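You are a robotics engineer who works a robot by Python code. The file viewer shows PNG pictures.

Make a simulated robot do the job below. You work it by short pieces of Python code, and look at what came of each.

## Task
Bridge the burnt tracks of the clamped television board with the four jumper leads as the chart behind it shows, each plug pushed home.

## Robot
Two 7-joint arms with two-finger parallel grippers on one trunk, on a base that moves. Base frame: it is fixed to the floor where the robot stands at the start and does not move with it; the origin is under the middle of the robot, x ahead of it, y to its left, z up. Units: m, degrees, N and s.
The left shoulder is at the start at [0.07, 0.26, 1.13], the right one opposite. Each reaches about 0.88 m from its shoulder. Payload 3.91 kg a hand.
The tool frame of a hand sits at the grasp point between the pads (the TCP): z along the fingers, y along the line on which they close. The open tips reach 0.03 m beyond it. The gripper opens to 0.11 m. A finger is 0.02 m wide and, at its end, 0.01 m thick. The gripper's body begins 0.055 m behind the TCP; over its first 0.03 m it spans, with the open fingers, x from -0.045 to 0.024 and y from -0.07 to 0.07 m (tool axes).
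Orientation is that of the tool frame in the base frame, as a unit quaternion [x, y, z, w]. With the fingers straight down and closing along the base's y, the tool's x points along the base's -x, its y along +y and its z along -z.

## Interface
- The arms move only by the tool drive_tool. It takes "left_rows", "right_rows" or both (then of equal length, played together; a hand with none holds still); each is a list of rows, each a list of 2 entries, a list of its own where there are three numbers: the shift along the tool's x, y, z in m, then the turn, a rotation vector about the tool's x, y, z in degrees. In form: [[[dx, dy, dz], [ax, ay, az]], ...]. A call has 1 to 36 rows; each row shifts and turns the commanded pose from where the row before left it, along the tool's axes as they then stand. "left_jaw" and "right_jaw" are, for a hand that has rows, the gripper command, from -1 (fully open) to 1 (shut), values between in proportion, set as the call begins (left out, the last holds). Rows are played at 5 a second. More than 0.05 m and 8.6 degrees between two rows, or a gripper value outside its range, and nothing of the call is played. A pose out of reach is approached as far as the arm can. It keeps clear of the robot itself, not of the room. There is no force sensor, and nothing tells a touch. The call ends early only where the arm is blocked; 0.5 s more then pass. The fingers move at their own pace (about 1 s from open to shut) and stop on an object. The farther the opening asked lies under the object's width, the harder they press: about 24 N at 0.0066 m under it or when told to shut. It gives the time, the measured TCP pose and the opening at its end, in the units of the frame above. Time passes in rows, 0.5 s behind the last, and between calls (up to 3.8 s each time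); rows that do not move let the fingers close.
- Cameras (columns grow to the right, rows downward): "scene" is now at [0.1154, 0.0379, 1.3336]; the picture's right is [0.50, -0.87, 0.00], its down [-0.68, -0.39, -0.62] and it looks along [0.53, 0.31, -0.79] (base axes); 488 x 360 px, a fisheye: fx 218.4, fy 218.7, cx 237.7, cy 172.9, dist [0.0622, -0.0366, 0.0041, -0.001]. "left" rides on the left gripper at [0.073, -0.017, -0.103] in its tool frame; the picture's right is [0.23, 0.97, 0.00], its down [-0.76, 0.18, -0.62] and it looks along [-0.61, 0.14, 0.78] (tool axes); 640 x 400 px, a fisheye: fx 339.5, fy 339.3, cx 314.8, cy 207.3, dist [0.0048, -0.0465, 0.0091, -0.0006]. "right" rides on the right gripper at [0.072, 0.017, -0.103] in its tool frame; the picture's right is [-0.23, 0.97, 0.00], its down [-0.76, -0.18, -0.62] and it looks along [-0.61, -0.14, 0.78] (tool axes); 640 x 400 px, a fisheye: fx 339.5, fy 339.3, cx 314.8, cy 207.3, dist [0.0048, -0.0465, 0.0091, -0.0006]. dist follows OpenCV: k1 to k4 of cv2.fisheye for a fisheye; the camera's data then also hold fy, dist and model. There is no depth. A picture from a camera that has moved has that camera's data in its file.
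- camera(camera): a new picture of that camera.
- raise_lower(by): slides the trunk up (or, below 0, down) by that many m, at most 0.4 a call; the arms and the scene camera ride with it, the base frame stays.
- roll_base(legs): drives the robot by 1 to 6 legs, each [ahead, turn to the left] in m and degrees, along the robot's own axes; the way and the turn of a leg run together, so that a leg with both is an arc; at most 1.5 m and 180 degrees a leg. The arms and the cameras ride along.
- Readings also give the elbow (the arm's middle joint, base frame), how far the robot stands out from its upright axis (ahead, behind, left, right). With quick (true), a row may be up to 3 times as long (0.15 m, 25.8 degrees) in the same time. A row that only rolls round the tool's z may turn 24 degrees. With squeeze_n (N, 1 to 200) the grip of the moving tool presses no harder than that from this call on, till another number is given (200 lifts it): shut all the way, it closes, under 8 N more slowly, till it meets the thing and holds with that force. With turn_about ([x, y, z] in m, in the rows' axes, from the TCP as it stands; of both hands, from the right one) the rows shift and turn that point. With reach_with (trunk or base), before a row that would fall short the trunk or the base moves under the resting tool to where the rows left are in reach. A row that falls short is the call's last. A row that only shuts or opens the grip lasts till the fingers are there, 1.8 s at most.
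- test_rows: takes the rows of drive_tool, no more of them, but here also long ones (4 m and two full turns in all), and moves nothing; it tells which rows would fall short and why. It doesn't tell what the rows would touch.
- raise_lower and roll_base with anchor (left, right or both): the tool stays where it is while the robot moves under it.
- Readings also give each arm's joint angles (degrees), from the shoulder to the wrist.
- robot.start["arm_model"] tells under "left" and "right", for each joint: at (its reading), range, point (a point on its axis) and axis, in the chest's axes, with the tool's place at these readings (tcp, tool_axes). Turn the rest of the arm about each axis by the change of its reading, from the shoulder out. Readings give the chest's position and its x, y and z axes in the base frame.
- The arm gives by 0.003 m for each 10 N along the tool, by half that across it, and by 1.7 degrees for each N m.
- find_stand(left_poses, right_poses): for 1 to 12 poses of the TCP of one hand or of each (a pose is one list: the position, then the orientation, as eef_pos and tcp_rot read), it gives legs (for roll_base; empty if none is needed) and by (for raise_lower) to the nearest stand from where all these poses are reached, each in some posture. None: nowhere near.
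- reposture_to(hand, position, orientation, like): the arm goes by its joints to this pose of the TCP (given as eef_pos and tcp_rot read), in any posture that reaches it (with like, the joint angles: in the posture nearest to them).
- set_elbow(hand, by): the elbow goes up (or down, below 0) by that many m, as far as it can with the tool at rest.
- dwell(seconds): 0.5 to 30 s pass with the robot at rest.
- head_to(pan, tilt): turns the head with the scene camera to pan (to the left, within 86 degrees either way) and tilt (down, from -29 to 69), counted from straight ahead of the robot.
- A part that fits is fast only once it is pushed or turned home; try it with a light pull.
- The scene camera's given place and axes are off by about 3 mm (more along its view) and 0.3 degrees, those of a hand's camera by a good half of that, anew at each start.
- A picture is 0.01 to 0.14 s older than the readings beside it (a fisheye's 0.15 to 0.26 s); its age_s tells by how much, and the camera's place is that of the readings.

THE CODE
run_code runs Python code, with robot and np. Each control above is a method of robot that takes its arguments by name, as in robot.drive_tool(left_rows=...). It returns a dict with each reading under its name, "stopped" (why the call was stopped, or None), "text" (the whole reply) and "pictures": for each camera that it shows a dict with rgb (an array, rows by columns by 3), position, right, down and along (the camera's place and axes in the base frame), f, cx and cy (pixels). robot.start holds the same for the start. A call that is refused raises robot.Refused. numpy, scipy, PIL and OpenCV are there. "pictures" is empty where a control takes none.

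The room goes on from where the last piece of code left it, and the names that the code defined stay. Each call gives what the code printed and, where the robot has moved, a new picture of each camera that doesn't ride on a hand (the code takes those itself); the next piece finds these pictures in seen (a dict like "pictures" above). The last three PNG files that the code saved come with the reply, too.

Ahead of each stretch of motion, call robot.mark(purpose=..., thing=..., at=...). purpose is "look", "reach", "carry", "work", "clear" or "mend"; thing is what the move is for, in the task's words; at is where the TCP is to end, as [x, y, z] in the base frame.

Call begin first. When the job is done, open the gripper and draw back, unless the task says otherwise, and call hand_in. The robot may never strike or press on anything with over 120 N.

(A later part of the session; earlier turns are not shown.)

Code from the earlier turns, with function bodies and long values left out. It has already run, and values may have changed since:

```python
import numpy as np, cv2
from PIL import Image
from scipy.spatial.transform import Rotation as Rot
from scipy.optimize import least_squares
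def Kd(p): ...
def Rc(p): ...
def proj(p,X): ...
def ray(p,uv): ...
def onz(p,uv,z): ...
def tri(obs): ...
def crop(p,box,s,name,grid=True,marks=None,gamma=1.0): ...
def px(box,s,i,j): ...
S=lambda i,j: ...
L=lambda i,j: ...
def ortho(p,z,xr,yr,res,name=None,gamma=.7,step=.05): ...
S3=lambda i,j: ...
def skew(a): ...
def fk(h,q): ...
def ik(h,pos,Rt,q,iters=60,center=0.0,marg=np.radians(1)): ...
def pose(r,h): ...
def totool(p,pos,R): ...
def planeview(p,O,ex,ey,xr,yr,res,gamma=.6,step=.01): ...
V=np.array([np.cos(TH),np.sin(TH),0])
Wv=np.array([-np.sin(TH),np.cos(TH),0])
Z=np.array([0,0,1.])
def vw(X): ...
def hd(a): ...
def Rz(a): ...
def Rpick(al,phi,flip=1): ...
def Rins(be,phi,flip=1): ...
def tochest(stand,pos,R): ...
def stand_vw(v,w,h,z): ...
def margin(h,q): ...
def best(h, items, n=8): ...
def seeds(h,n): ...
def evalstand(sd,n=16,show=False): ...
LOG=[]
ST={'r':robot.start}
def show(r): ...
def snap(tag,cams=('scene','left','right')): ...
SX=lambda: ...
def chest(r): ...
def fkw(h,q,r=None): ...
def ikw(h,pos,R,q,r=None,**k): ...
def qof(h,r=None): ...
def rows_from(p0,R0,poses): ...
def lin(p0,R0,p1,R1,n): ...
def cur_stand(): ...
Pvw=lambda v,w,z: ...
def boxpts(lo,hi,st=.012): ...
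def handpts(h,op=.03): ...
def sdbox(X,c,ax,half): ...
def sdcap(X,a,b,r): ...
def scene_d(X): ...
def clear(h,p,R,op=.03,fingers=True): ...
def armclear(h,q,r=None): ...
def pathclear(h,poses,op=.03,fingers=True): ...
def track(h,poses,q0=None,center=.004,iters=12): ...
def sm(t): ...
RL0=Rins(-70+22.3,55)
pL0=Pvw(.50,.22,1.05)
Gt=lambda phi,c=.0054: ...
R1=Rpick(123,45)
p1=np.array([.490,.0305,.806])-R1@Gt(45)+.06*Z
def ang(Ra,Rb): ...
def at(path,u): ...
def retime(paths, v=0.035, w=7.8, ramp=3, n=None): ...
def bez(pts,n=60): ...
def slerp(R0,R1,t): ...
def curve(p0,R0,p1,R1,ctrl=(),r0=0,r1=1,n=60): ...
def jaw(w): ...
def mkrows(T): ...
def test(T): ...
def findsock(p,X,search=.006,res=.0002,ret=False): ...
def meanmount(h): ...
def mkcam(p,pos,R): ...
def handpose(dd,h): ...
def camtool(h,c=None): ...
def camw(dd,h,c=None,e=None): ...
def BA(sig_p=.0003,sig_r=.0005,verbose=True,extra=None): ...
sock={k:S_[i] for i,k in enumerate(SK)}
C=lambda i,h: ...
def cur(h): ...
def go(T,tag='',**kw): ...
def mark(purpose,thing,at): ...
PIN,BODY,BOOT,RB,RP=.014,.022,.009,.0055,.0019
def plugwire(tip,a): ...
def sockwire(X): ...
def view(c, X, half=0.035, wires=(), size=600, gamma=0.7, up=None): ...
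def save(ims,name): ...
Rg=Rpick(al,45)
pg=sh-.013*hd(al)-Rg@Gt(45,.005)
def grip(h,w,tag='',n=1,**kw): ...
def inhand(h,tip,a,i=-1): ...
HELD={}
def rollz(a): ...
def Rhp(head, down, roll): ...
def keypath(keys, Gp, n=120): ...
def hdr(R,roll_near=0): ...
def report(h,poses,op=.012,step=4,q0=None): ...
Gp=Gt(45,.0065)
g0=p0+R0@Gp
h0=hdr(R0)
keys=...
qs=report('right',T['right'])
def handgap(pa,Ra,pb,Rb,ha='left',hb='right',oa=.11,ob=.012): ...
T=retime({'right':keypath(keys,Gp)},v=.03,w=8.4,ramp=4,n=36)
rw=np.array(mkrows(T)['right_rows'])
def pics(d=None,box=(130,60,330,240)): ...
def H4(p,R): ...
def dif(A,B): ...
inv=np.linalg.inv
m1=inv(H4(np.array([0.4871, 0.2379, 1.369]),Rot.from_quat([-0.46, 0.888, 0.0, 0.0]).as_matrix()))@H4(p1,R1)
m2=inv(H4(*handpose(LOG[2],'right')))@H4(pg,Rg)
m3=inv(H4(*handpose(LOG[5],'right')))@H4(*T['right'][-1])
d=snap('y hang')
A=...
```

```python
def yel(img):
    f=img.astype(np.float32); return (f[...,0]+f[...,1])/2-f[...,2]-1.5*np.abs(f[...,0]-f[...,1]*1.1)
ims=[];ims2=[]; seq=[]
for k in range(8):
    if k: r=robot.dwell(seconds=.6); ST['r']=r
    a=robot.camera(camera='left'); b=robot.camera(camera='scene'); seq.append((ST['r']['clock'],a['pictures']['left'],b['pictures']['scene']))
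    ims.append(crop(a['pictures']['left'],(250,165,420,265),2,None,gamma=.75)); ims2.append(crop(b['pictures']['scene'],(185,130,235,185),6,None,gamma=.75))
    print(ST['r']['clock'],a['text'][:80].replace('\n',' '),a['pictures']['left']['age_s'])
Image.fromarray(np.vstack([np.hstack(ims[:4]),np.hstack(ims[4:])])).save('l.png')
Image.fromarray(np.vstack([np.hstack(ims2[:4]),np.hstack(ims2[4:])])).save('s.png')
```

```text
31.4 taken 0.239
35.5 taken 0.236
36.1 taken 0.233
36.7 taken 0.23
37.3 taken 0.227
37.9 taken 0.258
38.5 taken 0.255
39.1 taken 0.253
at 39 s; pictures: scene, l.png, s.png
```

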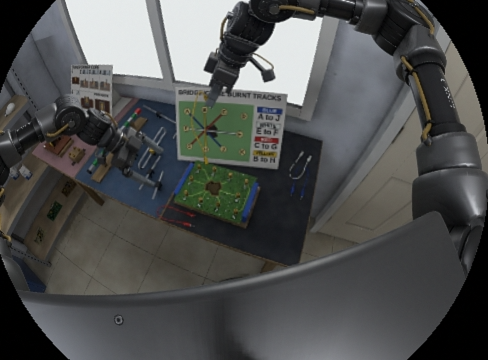

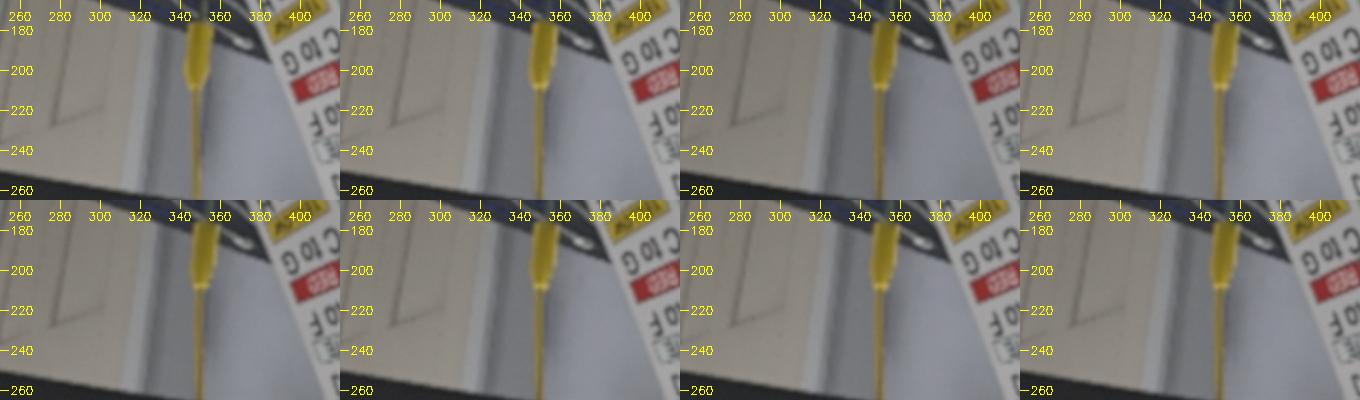

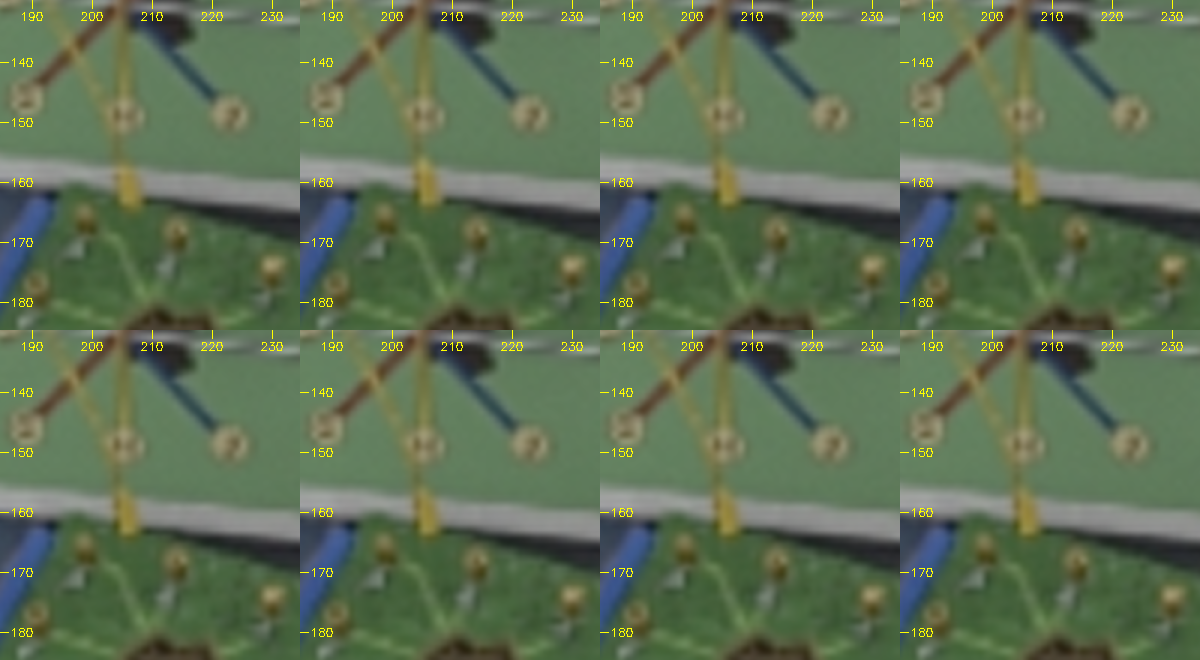

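```python
d=snap('y hang2'); i8=len(LOG)-1; print(i8)
crop(d['left'],(315,150,385,235),10,'l.png',gamma=.7)
crop(d['scene'],(180,145,255,220),12,'s.png',gamma=.75,marks=proj(d['scene'],SX()))
crop(d['right'],(260,0,460,60),6,'r.png',gamma=.75)
```

```text
8
at 39 s; pictures: l.png, s.png, r.png
```

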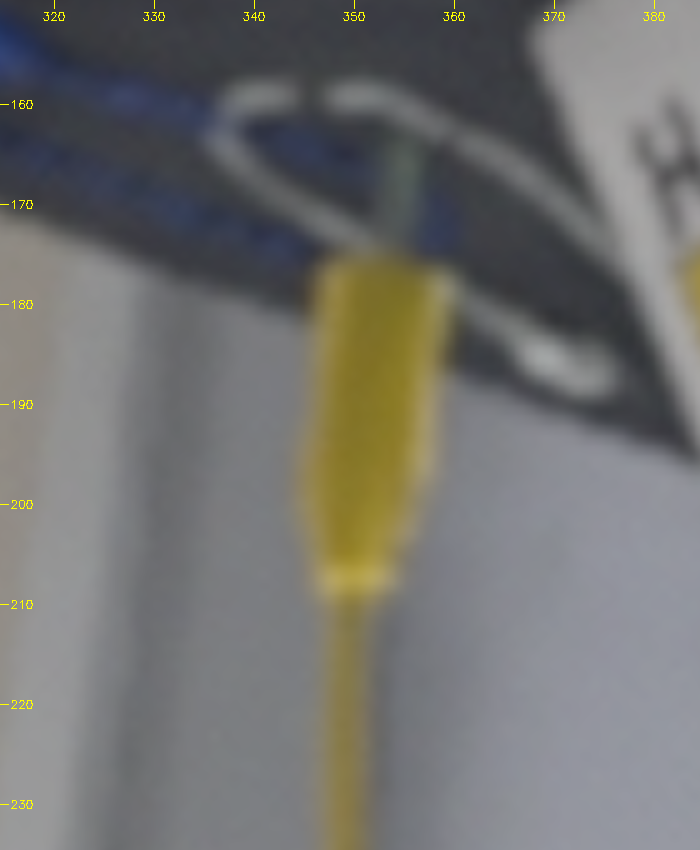

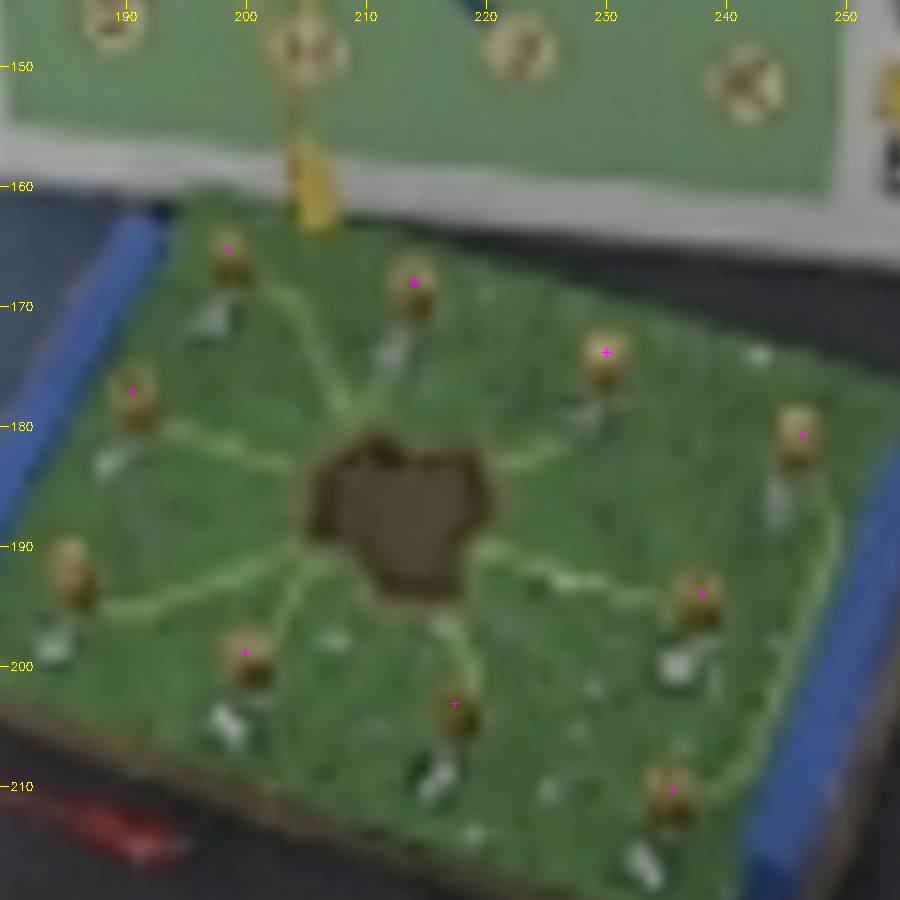

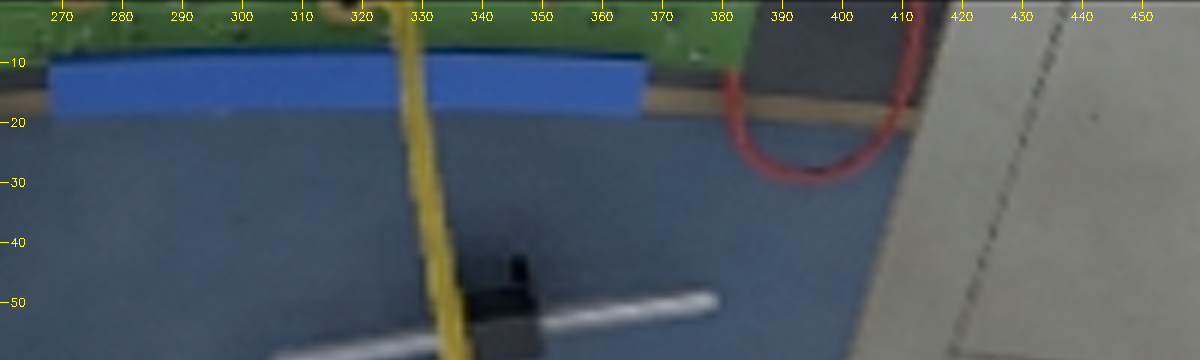

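```python
cl=C(8,'left'); cs=LOG[8]['scene']
shH,e1=tri([(cl,(353.3,176.6)),(cs,(206.3,162.9))]); reH,e2=tri([(cl,(350.0,207.7)),(cs,(205.1,156.9))])
print(shH.round(4),e1,reH.round(4),e2,vw(shH),np.linalg.norm(shH-reH)); aH=(shH-reH)/np.linalg.norm(shH-reH); print(aH.round(3))
print('tip',proj(cl,shH+PIN*aH))
sd=cur_stand()
def insposeG(k,be,phi,Gp_,up=0.0,back=.013):
    R=Rins(be+22.3,phi); return sock[k]+(back+up)*Z-R@Gp_,R
for bl in [-30,-45,-60,-75,-90]:
    R=Rins(bl+22.3,55); m,q=best('left',[(sd,shH-.02*R[:,2],R),(sd,*insposeG('H',bl,55,np.array([0,0,.02])))],16); print(bl,m.round(0),q.round(0).tolist())
def vis(h,p,R,X):
    t=camtool(h); c=mkcam(t,p+R@t['position'],R@Rc(t)); return proj(c,X).round(0)
for bl in [-30,-45,-60]:
  for br in [90,105,120]:
    pl,Rl=insposeG('H',bl,55,np.array([0,0,.02]),.02); pr,Rr=insposeG('B',br,45,Gp,.02)
    m,q=best('right',[(sd,pr,Rr)],16)
    print(bl,br,'B in left',vis('left',pl,Rl,sock['B']),'H in right',vis('right',pr,Rr,sock['H']),'gap',handgap(pl,Rl,pr,Rr,oa=.012),m.round(0),clear('right',pr-.02*Z,Rr,.012))
print('own',vis('left',pl,Rl,sock['H']),vis('right',pr,Rr,sock['B']))
```

```text
[0.5232 0.3159 0.9737] [ 0.   0.  -0.   0.1] [0.5231 0.316  1.0036] [0.1 0.1 0.  0.3] [0.604 0.094] 0.029894522358035084
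[ 0.006 -0.003 -1.   ]
tip [[354.69908757 162.8017317 ]]
-30 [41. 37.] [[80.0, 21.0, -100.0, 101.0, -43.0, -19.0, 97.0], [58.0, 30.0, -89.0, 107.0, -42.0, -32.0, 80.0]]
-45 [42. 42.] [[81.0, 21.0, -101.0, 95.0, -42.0, -6.0, 81.0], [63.0, 30.0, -94.0, 102.0, -41.0, -17.0, 69.0]]
-60 [41. 44.] [[83.0, 19.0, -103.0, 88.0, -43.0, 8.0, 67.0], [69.0, 27.0, -100.0, 96.0, -40.0, -3.0, 58.0]]
-75 [38. 41.] [[85.0, 15.0, -106.0, 79.0, -46.0, 22.0, 52.0], [73.0, 23.0, -104.0, 88.0, -43.0, 10.0, 45.0]]
-90 [31. 37.] [[87.0, 8.0, -111.0, 68.0, -49.0, 36.0, 36.0], [76.0, 18.0, -109.0, 80.0, -47.0, 21.0, 32.0]]
-30 90 B in left [[382. 200.]] H in right [[556.  65.]] gap 0.08 [51.] {'table': 0.07, 'board': 0.014, 'chart': 0.08, 'wall': 0.28, 'rods': 0.162, 'sock': 0.003}
-30 105 B in left [[382. 200.]] H in right [[528.  90.]] gap 0.095 [50.] {'table': 0.07, 'board': 0.014, 'chart': 0.06, 'wall': 0.243, 'rods': 0.158, 'sock': 0.003}
-30 120 B in left [[382. 200.]] H in right [[496. 111.]] gap 0.097 [45.] {'table': 0.07, 'board': 0.014, 'chart': 0.044, 'wall': 0.195, 'rods': 0.155, 'sock': 0.003}
-45 90 B in left [[424. 198.]] H in right [[556.  65.]] gap 0.073 [51.] {'table': 0.07, 'board': 0.014, 'chart': 0.08, 'wall': 0.28, 'rods': 0.162, 'sock': 0.003}
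-45 105 B in left [[424. 198.]] H in right [[528.  90.]] gap 0.09 [50.] {'table': 0.07, 'board': 0.014, 'chart': 0.06, 'wall': 0.243, 'rods': 0.158, 'sock': 0.003}
-45 120 B in left [[424. 198.]] H in right [[496. 111.]] gap 0.096 [45.] {'table': 0.07, 'board': 0.014, 'chart': 0.044, 'wall': 0.195, 'rods': 0.155, 'sock': 0.003}
-60 90 B in left [[465. 192.]] H in right [[556.  65.]] gap 0.062 [51.] {'table': 0.07, 'board': 0.014, 'chart': 0.08, 'wall': 0.28, 'rods': 0.162, 'sock': 0.003}
-60 105 B in left [[465. 192.]] H in right [[528.  90.]] gap 0.079 [50.] {'table': 0.07, 'board': 0.014, 'chart': 0.06, 'wall': 0.243, 'rods': 0.158, 'sock': 0.003}
-60 120 B in left [[465. 192.]] H in right [[496. 111.]] gap 0.096 [45.] {'table': 0.07, 'board': 0.014, 'chart': 0.044, 'wall': 0.195, 'rods': 0.155, 'sock': 0.003}
own [[325. 103.]] [[307. 103.]]
at 39 s; pictures: none, as the robot has not moved
```

```python
def blend(A,B,t): return H4(A[:3,3]+(B[:3,3]-A[:3,3])*t,slerp(A[:3,:3],B[:3,:3],t))
CMD={'right':blend(A,H4(*cur('right')),.4),'left':blend(H4(pL0,RL0),H4(*cur('left')),.5)}
def cmd(h): return CMD[h][:3,3].copy(),CMD[h][:3,:3].copy()
def mkrows(T,meas=False): return {h+'_rows':rows_from(*(cur(h) if meas else cmd(h)),P_) for h,P_ in T.items()}
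def test(T,meas=False): return robot.test_rows(**mkrows(T,meas))['text']
def go(T,tag='',meas=False,free=True,**kw):
    rows=mkrows(T,meas); t=robot.test_rows(**rows)['text']
    if 'every row is in reach' not in t: print('NOT RUN',t); return None
    rel={h:inv(H4(*(cur(h) if meas else cmd(h))))@H4(*P_[-1]) for h,P_ in T.items()}
    r=robot.drive_tool(**rows,**kw); ST['r']=r; show(r); snap(tag); print('LOG',len(LOG)-1)
    for h,P_ in T.items():
        M=H4(*cur(h)); CMD[h]=CMD[h]@rel[h]; print('  ',h,'to aim',*dif(M,H4(*P_[-1])),'to cmd',*dif(M,CMD[h]))
        if r['stopped']: CMD[h]=M
        elif free and not meas: CMD[h]=blend(CMD[h],M,.3)
    return r
GH=np.array([0,0,.021]); BH=.0165
Rl=Rins(-50+22.3,50); pl=shH+BH*Z-Rl@GH; b=hd(-50+22.3)
p0,R0=cmd('left')
T=retime({'left':curve(p0,R0,pl,Rl,[pl-.09*b+.02*Z,pl-.04*b],0,.6)},v=.022,ramp=3)
report('left',T['left'],.05); print(min(handgap(p,R,*cur('right')) for p,R in T['left']))
mark('reach','second plug of the yellow jumper lead',pl)
r=go(T,'y2 at',left_jaw=jaw(.045))
c=C(-1,'left'); wires=plugwire(shH+PIN*aH,aH)
VW=[]; save([view(c,shH+.01*Z,.04),view(c,shH+.01*Z,.04,wires)],'l.png')
crop(LOG[-1]['scene'],(160,120,255,200),10,'s.png',gamma=.75)
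```

```text
left n 11 err 0.0 margin 34.0
[[  91.   39. -104.   98.  -50.   23.   52.]
 [  85.   35. -100.  100.  -43.   10.   66.]
 [  81.   26.  -99.   97.  -39.   -0.   74.]
 [  80.   24.  -99.   96.  -39.   -0.   75.]]
{'table': 0.177, 'board': 0.121, 'chart': 0.163, 'wall': 0.358, 'rods': 0.184, 'sock': 0.108} {'table': 0.292, 'board': 0.236, 'chart': 0.258, 'wall': 0.423, 'rods': 0.267, 'sock': 0.222}
0.105
t 41.6 stopped None base [0.206, -0.1239, 54.7] chest [0.208, -0.1239, 1.3296]
  left [0.5125, 0.323, 1.0072] [0.227, 0.912, -0.082, 0.332] 0.0451 [79.6, 24.3, -97.6, 94.9, -40.0, -0.3, 73.8]
  right [0.5684, 0.2981, 1.2217] [0.876, -0.431, -0.195, -0.093] 0.009 [111.7, 21.5, -98.2, 98.1, -60.9, 17.2, 101.2]
LOG 9
   left to aim [0.53 1.43 0.19] [ 0.05 -0.05 -0.17] to cmd [0.53 1.43 0.19] [ 0.05 -0.05 -0.17]
at 42 s; pictures: scene, l.png, s.png
```

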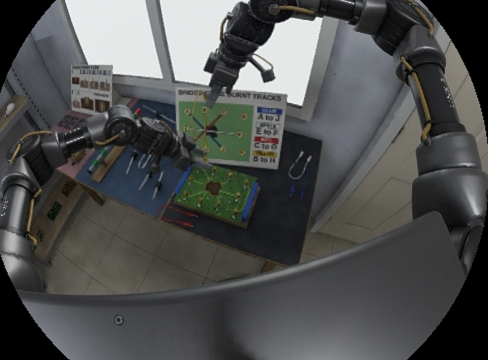

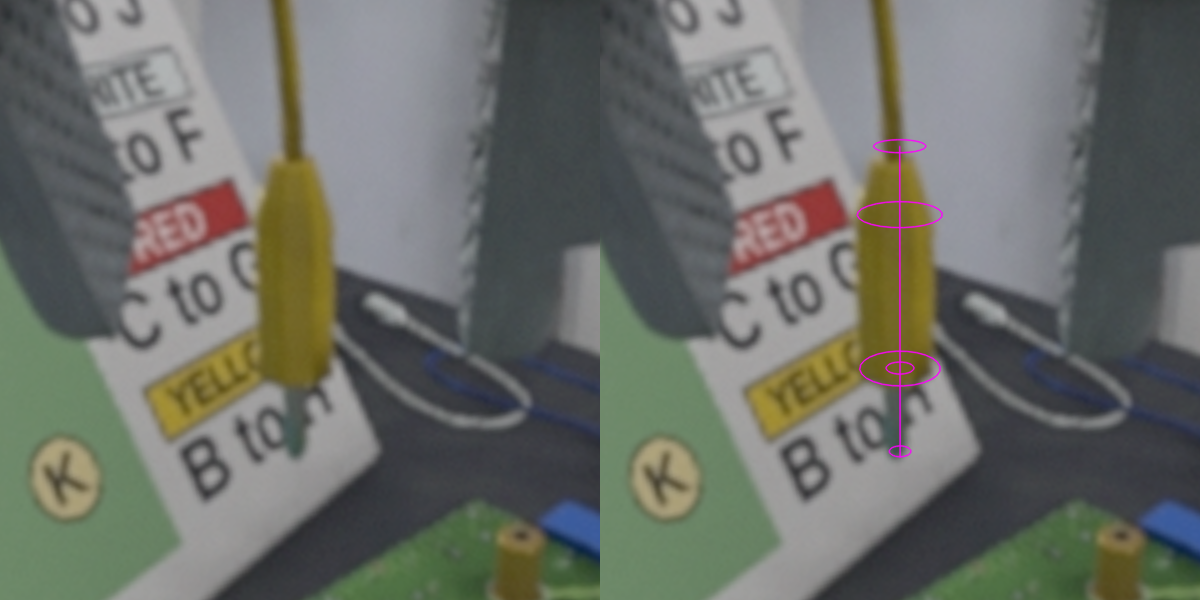

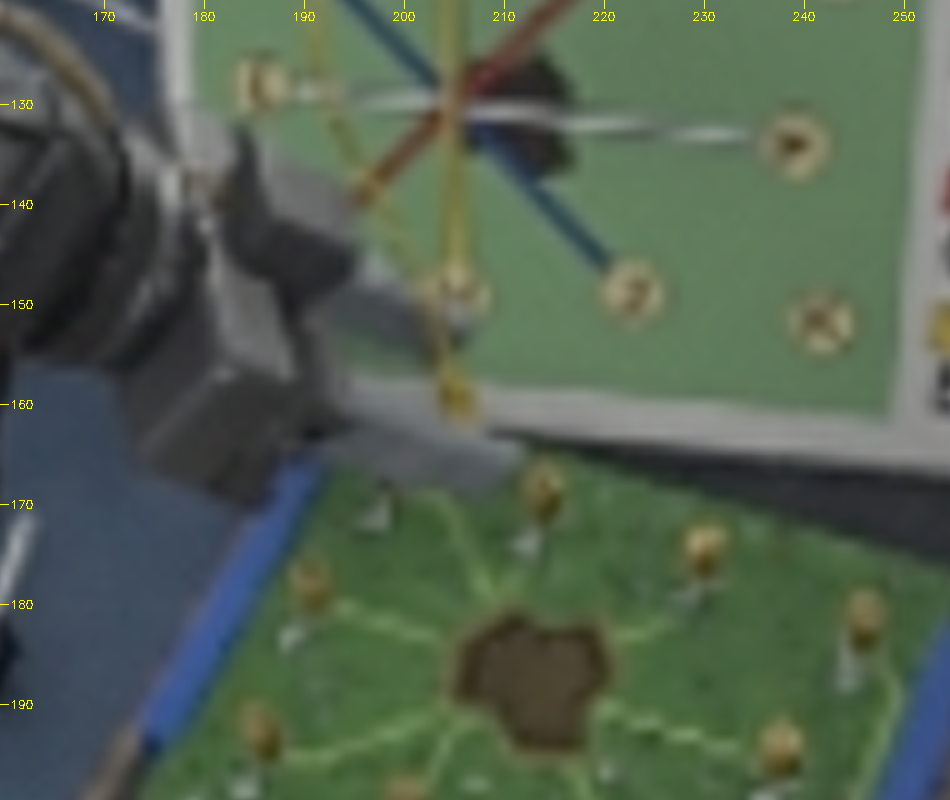

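```python
r=grip('left',0,'y2 closed')
c=C(-1,'left')
VW=[]; save([view(c,shH+.01*Z,.04),view(c,shH+.01*Z,.04,wires)],'l.png')
crop(LOG[-1]['scene'],(160,120,255,200),10,'s.png',gamma=.75)
```

```text
t 42.6 stopped None base [0.206, -0.1239, 54.7] chest [0.2081, -0.124, 1.3296]
  left [0.5109, 0.3229, 1.0071] [0.227, 0.912, -0.082, 0.332] 0.0095 [79.6, 24.3, -97.6, 95.0, -40.0, -0.4, 73.8]
  right [0.5686, 0.2979, 1.2217] [0.876, -0.431, -0.195, -0.093] 0.009 [111.7, 21.5, -98.2, 98.1, -60.9, 17.2, 101.2]
LOG 10
at 43 s; pictures: scene, l.png, s.png
```

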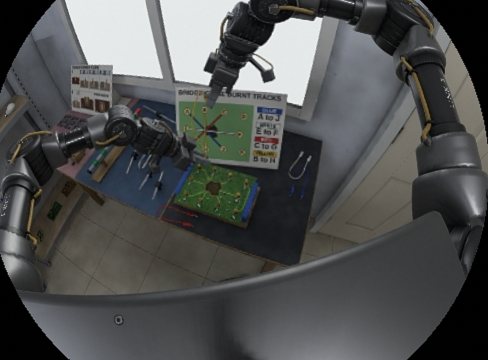

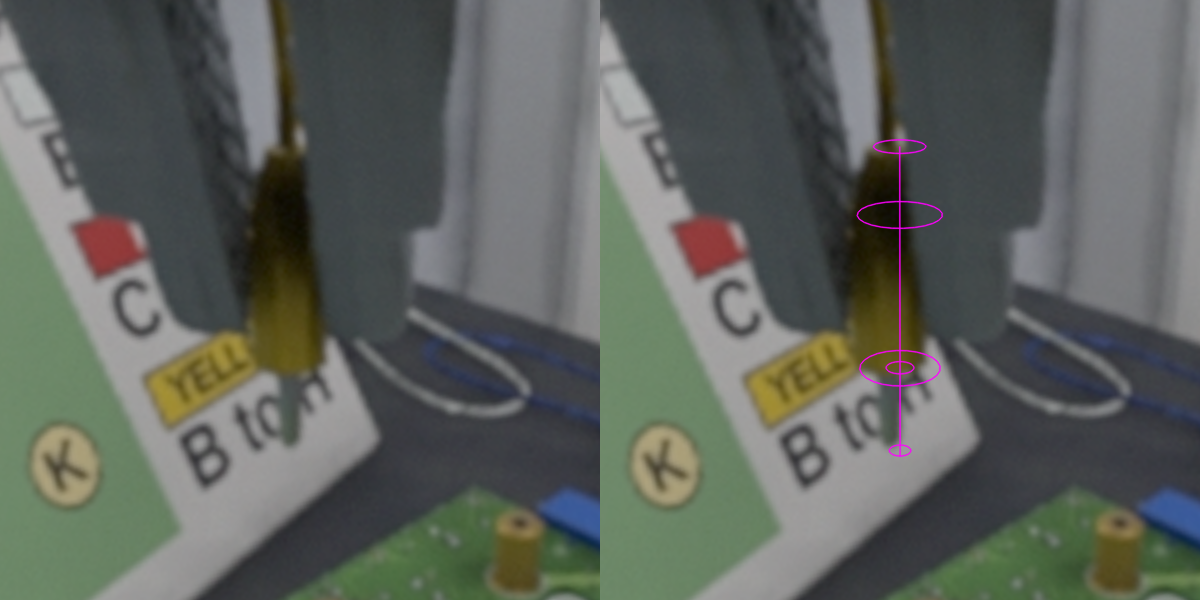

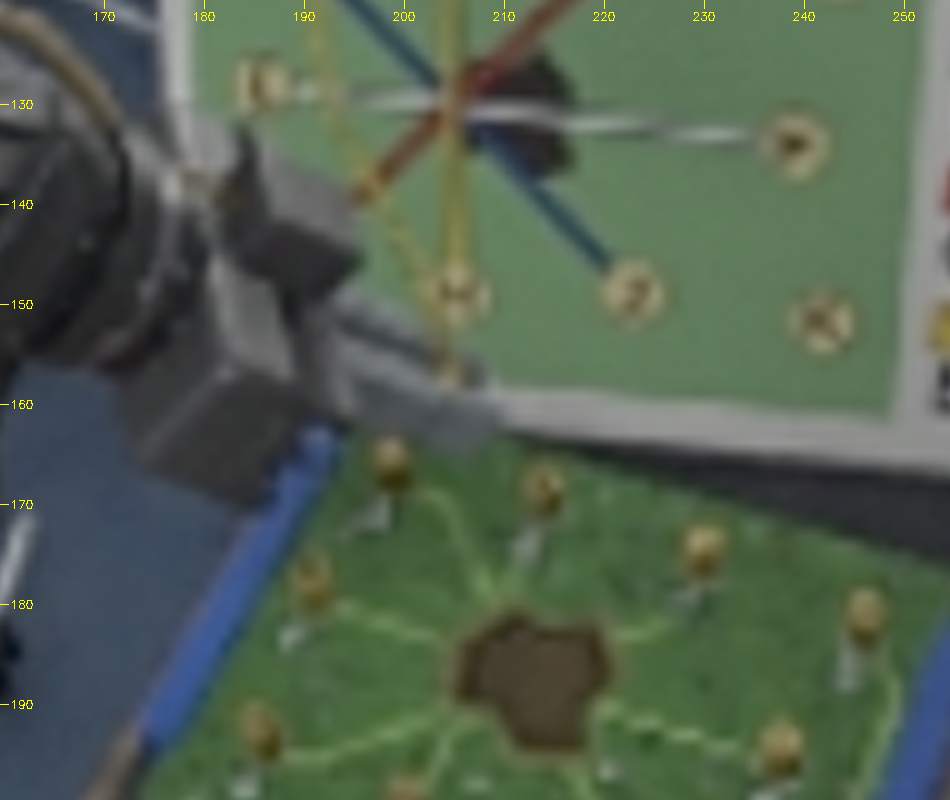

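```python
HELD['left']=inhand('left',shH+PIN*aH+.001*Z,-Z); t_,a_=HELD['left']; t_[1]=0; a_[1]=0; HELD['left']=(t_,a_/np.linalg.norm(a_)); print(HELD)
def upright(h,be):
    t,a=HELD[h]; R=Rins(be+22.3,np.degrees(np.arctan2(a[2],a[0]))); v=np.cross(R@a,-Z); return Rot.from_rotvec(v).as_matrix()@R
def tippose(h,X,be): R=upright(h,be); return X-R@HELD[h][0],R
def tipnow(h,i=-1): p,R=handpose(LOG[i],h); return p+R@HELD[h][0],R@HELD[h][1]
def hold(T,n=2): return {h:P_+[P_[-1]]*n for h,P_ in T.items()}
pl,Rl=tippose('left',sock['H']+.012*Z,-50); pr,Rr=tippose('right',sock['B']+.012*Z,108)
p0,R0=cmd('left'); PL=curve(p0,R0,pl,Rl,[pl+.075*Z,pl+.05*Z],0,.6)
p0,R0=cmd('right'); PR=curve(p0,R0,pr,Rr,[p0-.08*Z+.015*V-.02*Wv,pr+.1*Z],0,.7)
T=hold(retime({'left':PL,'right':PR},v=.022,ramp=4))
report('left',T['left']); report('right',T['right'])
print('gap',min(handgap(*a,*b,oa=.012) for a,b in zip(T['left'],T['right'])),'dist',[round(float(np.linalg.norm(a[0]+a[1]@HELD['left'][0]-b[0]-b[1]@HELD['right'][0])),3) for a,b in zip(T['left'],T['right'])])
mark('carry','yellow jumper lead',pr)
r=go(T,'y hover')
pics()
```

```text
{'right': (array([0.0127752 , 0.00017311, 0.04364065]), array([0.70401546, 0.00095669, 0.710184  ])), 'left': (array([0.02026672, 0.        , 0.04446124]), array([0.64300251, 0.        , 0.76586407]))}
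left n 20 err 0.0 margin 35.4
[[  79.   24.  -98.   95.  -40.   -1.   74.]
 [  78.   30.  -98.  105.  -39.   -5.   75.]
 [  76.   33.  -99.  108.  -38.   -8.   74.]
 [  72.   33. -100.  107.  -36.   -9.   70.]
 [  69.   32. -100.  104.  -34.   -9.   67.]
 [  69.   32. -100.  104.  -34.   -9.   66.]]
{'table': 0.1, 'board': 0.044, 'chart': 0.178, 'wall': 0.358, 'rods': 0.118, 'sock': 0.027} {'table': 0.215, 'board': 0.168, 'chart': 0.259, 'wall': 0.424, 'rods': 0.194, 'sock': 0.165}
right n 20 err 0.0 margin 23.6
[[ 112.   22.  -99.   98.  -60.   17.  101.]
 [ 104.   27. -101.  102.  -50.    9.   97.]
 [  91.   30. -103.   99.  -38.    3.   85.]
 [  79.   28. -104.   90.  -28.    3.   73.]
 [  73.   25. -105.   82.  -24.    5.   67.]
 [  72.   25. -104.   81.  -24.    5.   67.]]
{'table': 0.094, 'board': 0.038, 'chart': 0.067, 'wall': 0.233, 'rods': 0.167, 'sock': 0.022} {'table': 0.198, 'board': 0.142, 'chart': 0.104, 'wall': 0.13, 'rods': 0.322, 'sock': 0.134}
gap 0.087 dist [0.22, 0.215, 0.206, 0.194, 0.183, 0.173, 0.165, 0.158, 0.152, 0.146, 0.142, 0.139, 0.136, 0.135, 0.134, 0.134, 0.134, 0.134, 0.134, 0.134]
t 46.7 stopped None base [0.206, -0.1239, 54.7] chest [0.2081, -0.1241, 1.3296]
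  left [0.4384, 0.2909, 0.9295] [0.227, 0.912, -0.082, 0.332] 0.0095 [69.9, 31.9, -101.4, 104.2, -32.7, -9.3, 66.8]
  right [0.5863, 0.327, 0.9233] [0.839, -0.388, -0.346, -0.16] 0.009 [72.6, 25.3, -105.0, 81.2, -23.7, 5.0, 67.0]
LOG 11
   left to aim [ 0.42 -1.28 -0.42] [-0.03  0.01 -0.14] to cmd [ 0.42 -1.28 -0.42] [-0.03  0.01 -0.14]
   right to aim [ 0.02 -0.25 -1.19] [ 0.09 -0.02 -0.04] to cmd [ 0.02 -0.25 -1.19] [ 0.09 -0.02 -0.04]
at 47 s; pictures: scene, r.png, l.png, s.png
```

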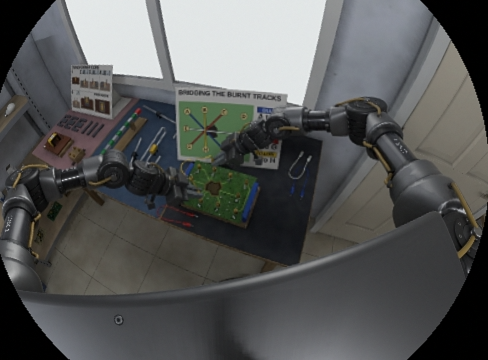

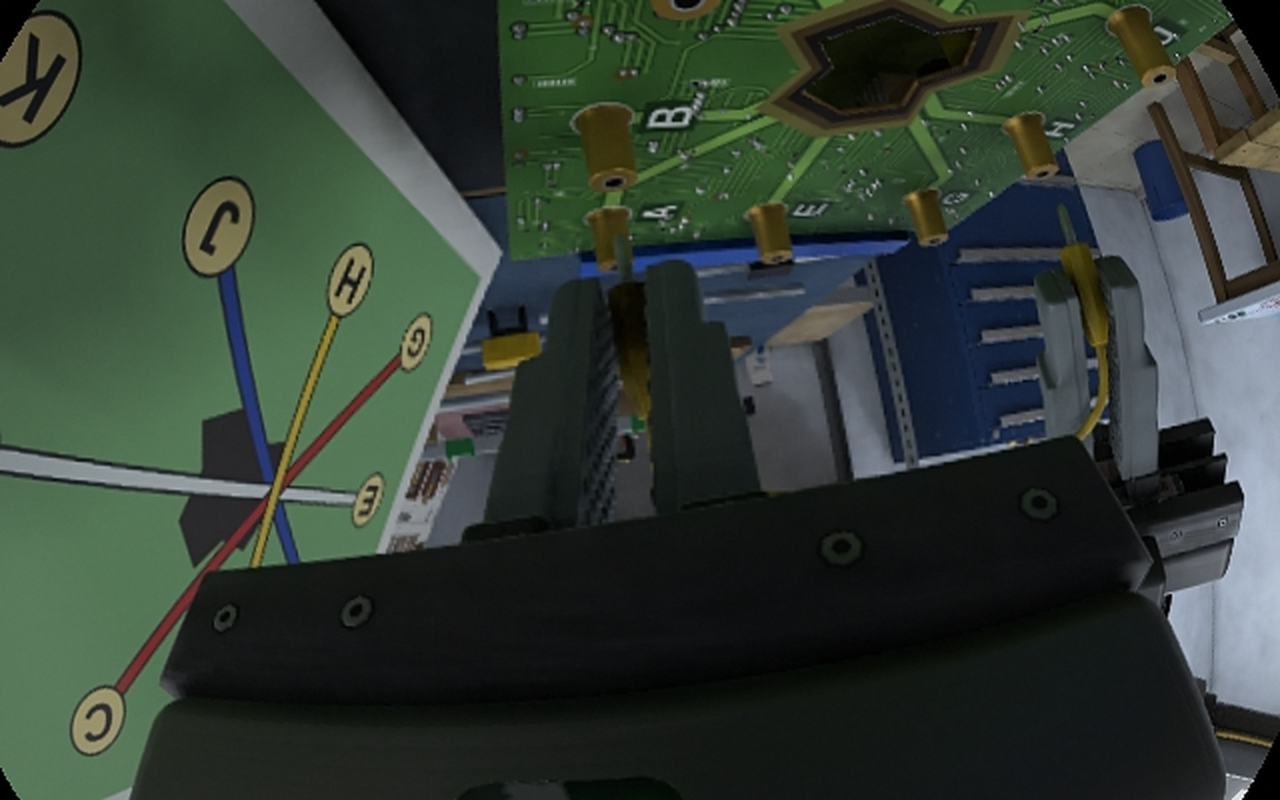

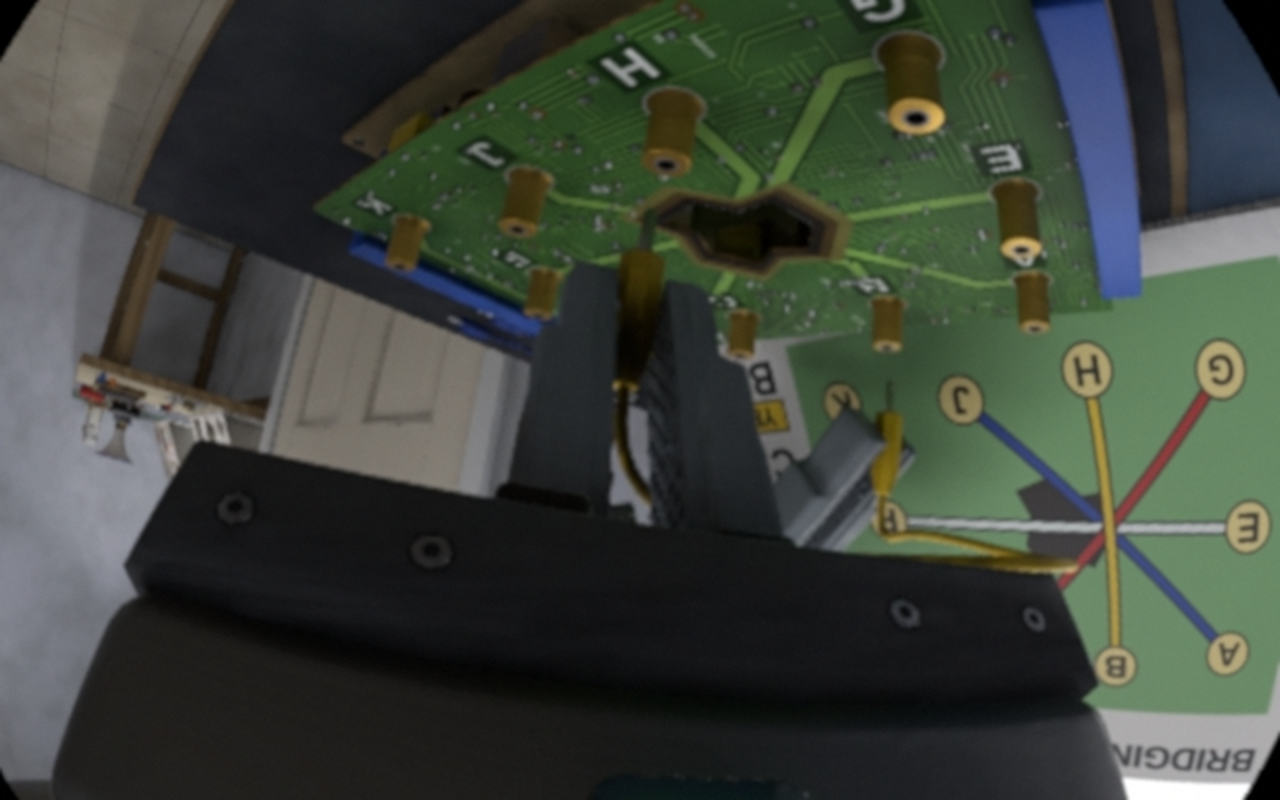

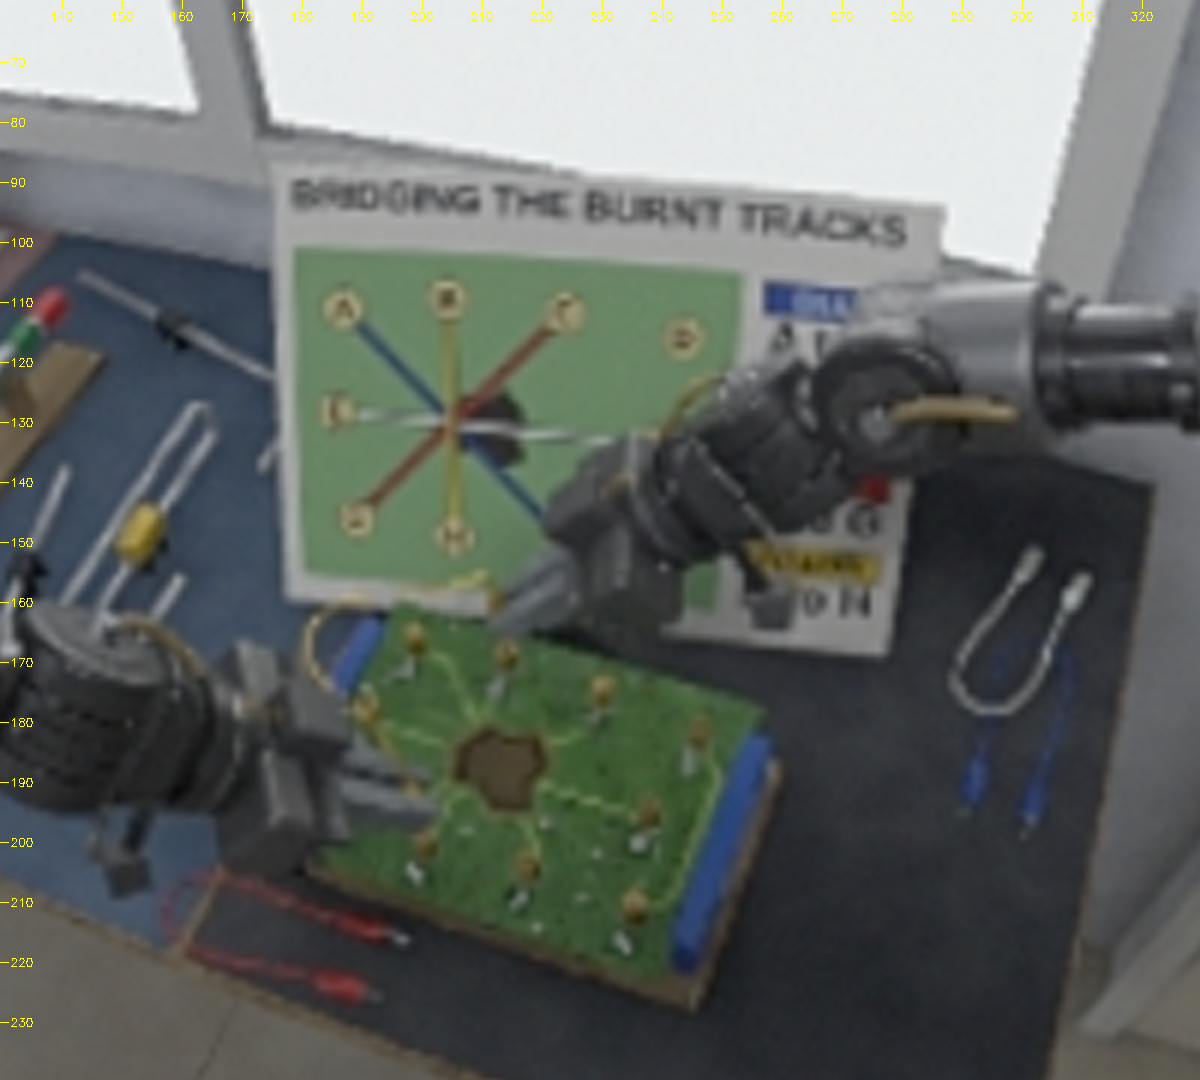

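```python
d=snap('y hover2'); iH=len(LOG)-1; print(iH,dif(H4(*cur('left')),H4(*handpose(LOG[iH-1],'left'))))
PIN,BODY,BOOT,RB,RP=.0135,.0215,.008,.0052,.0018
def sockwire(X):
    th=np.linspace(0,2*np.pi,25); c=np.c_[np.cos(th),np.sin(th),0*th]; return [X+.0022*c,X+.006*c]
def pairview(h,k,name,i=-1,half=.03,zc=.018,size=700):
    ims=[]
    for cam in (h,'left' if h=='right' else 'right'):
        ims.append(view(C(i,cam),sock[k]+zc*Z,half,plugwire(*tipnow(h,i))+sockwire(sock[k]),size=size,gamma=.55))
    save(ims,name)
VW=[]; pairview('left','H','l.png'); pairview('right','B','r.png')
```

```text
12 (array([0., 0., 0.]), array([0., 0., 0.]))
at 47 s; pictures: l.png, r.png
```

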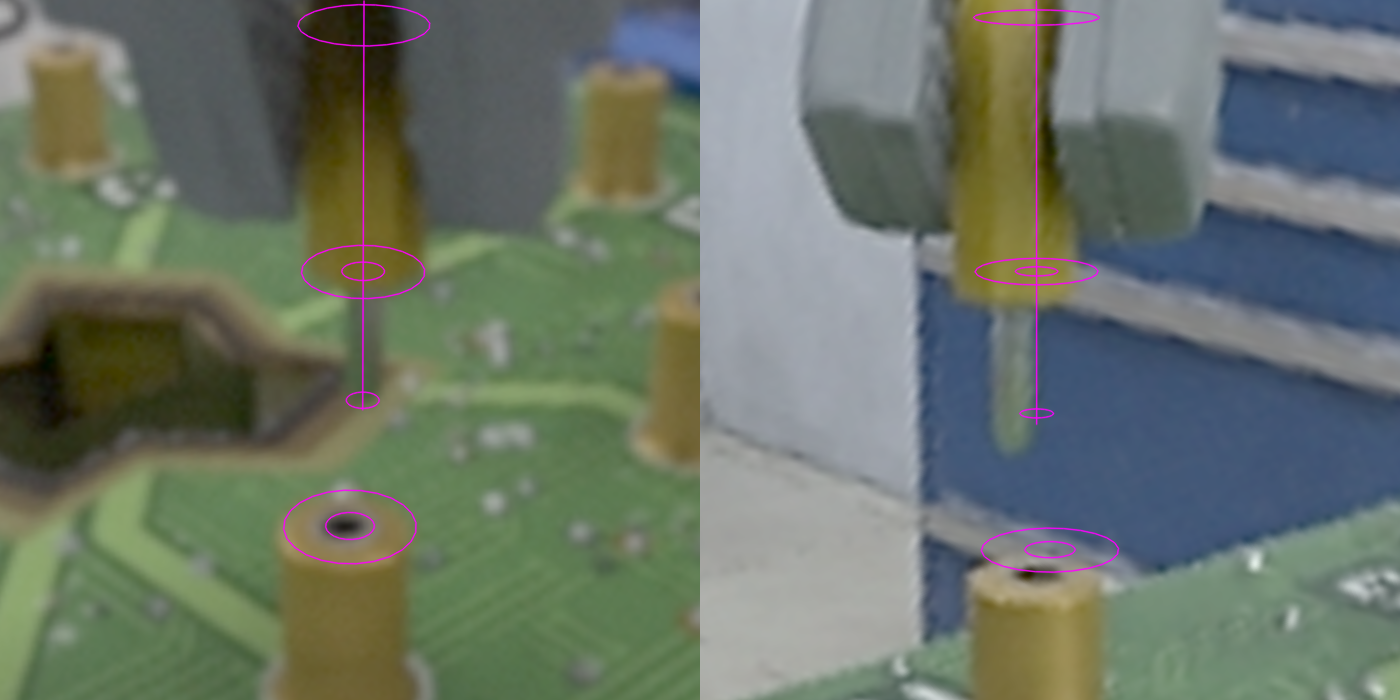

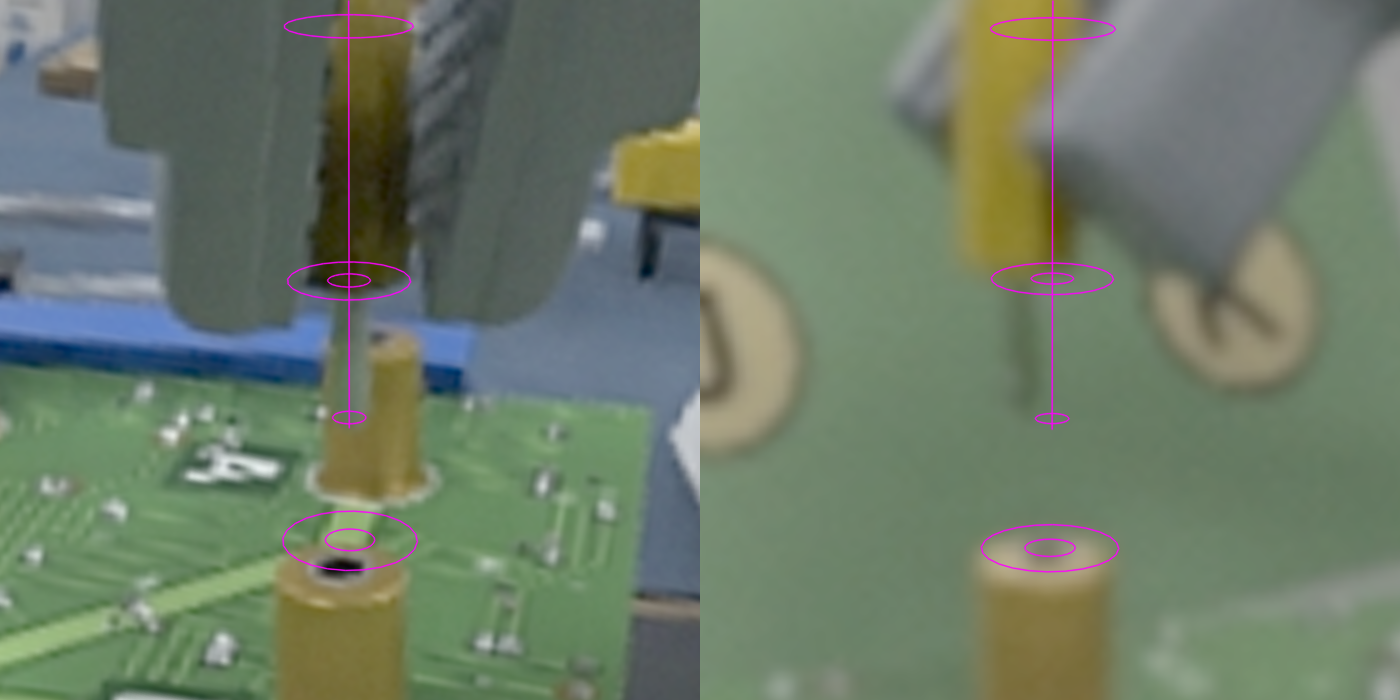

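```python
def aimcam(c,X,uv):
    # turn the camera slightly so that X projects to uv
    d0=X-c['position']; d0/=np.linalg.norm(d0); d1=ray(c,uv)[0]; M=Rot.from_rotvec(np.cross(d1,d0)).as_matrix(); return mkcam(c,c['position'],M@Rc(c))
def relmeas(k,views,size=700):
    # views: list of (VW index, socket px, tip px, upper axis px)
    cams=[];tips=[];ns=[]
    for n_,(vi,s,t,u) in enumerate(views):
        c,back=VW[vi]; f=lambda q: back(q[0]%size,q[1]); c2=aimcam(c,sock[k],f(s)); cams.append(c2); tips.append((c2,f(t)))
        if u is not None: ns.append(np.cross(ray(c2,f(t))[0],ray(c2,f(u))[0]))
    # weigh the sideways offsets most, as the tip's height is harder to see
    def res(X):
        o=[]
        for c,uv in tips:
            dv=ray(c,uv)[0]; ex=np.cross(dv,Z); ex/=np.linalg.norm(ex); ey=np.cross(dv,ex); e=X-c['position']; o+=[e@ex/.00015,e@ey/.0004]
        return o
    s=least_squares(res,sock[k],x_scale=.001); X=s.x
    a=None
    if len(ns)==2: a=np.cross(*ns); a/=np.linalg.norm(a); a*=-np.sign(a[2])
    print(k,'tip-socket mm',((X-sock[k])*1000).round(2),'res',np.round(s.fun,1),'axis',None if a is None else a.round(3))
    return X,a
XL,aL=relmeas('H',[(0,(345,526),(365,407),(364,200)),(1,(1036,573),(1013,457),(1015,230))])
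XR,aR=relmeas('B',[(2,(341,569),(350,425),(350,290)),(3,(1044,549),(1023,414),(1011,20))])
print((tipnow('left')[0]-sock['H'])*1000,(tipnow('right')[0]-sock['B'])*1000)
```

```text
H tip-socket mm [ 1.48 -2.5  11.14] res [ 0.4 -0.1  0.4  0.1] axis [ 0.009 -0.014 -1.   ]
B tip-socket mm [-0.31  1.83 12.75] res [-0.2  0.8 -0.2 -0.8] axis [ 0.02  -0.026 -0.999]
[ 0.40130401 -1.33624905 11.58007546] [ 0.04375557 -0.18009021 10.82823688]
at 47 s; pictures: none, as the robot has not moved
```

```python
def nudge(h,dX,a=None,n=4,first=None):
    p0,R0=cur(h); tip=p0+R0@HELD[h][0]; R1=R0 if a is None else Rot.from_rotvec(np.cross(a,-Z)).as_matrix()@R0
    out=[]
    for t in np.arange(1,n+1)/n:
        s=sm(t); sx=min(1,s*1.4); R=slerp(R0,R1,sx); out.append((tip+dX*np.array([sx,sx,s])-R@HELD[h][0],R))
    return out
for h,a in [('left',aL),('right',aR)]: HELD[h]=(HELD[h][0],cur(h)[1].T@a)
T=hold({'left':nudge('left',sock['H']+.003*Z-XL,aL),'right':nudge('right',sock['B']+.003*Z-XR,aR)})
mark('carry','yellow jumper lead',T['right'][-1][0])
r=go(T,'y low',meas=True)
def pairview(h,k,name,i=-1,half=.021,zc=.009,size=700,wires=False):
    ims=[]
    for cam in (h,'left' if h=='right' else 'right'):
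        im=view(C(i,cam),sock[k]+zc*Z,half,(plugwire(*tipnow(h,i))+sockwire(sock[k])) if wires else (),size=size,gamma=.55)
        for x in range(50,size,50):
            cv2.line(im,(x,size-8),(x,size),(255,255,0),1); cv2.line(im,(0,x),(8,x),(255,255,0),1)
        ims.append(im)
    save(ims,name)
VW=[]; pairview('left','H','l.png'); pairview('right','B','r.png')
```

```text
t 48.0 stopped None base [0.206, -0.1239, 54.7] chest [0.2081, -0.1241, 1.3296]
  left [0.4352, 0.2936, 0.922] [0.229, 0.914, -0.078, 0.326] 0.0095 [69.5, 31.8, -101.8, 103.3, -32.9, -9.5, 65.9]
  right [0.586, 0.3239, 0.9129] [0.834, -0.385, -0.359, -0.166] 0.009 [70.6, 25.9, -104.7, 80.5, -21.4, 5.9, 65.2]
LOG 13
   left to aim [-0.84  1.34  1.  ] [ 0.02  0.1  -0.03] to cmd [-0.54  0.44  0.7 ] [-0.    0.1  -0.13]
   right to aim [ 0.61 -1.02  1.39] [-0.15  0.15  0.14] to cmd [ 0.62 -1.18  0.55] [-0.09  0.13  0.11]
at 48 s; pictures: scene, l.png, r.png
```

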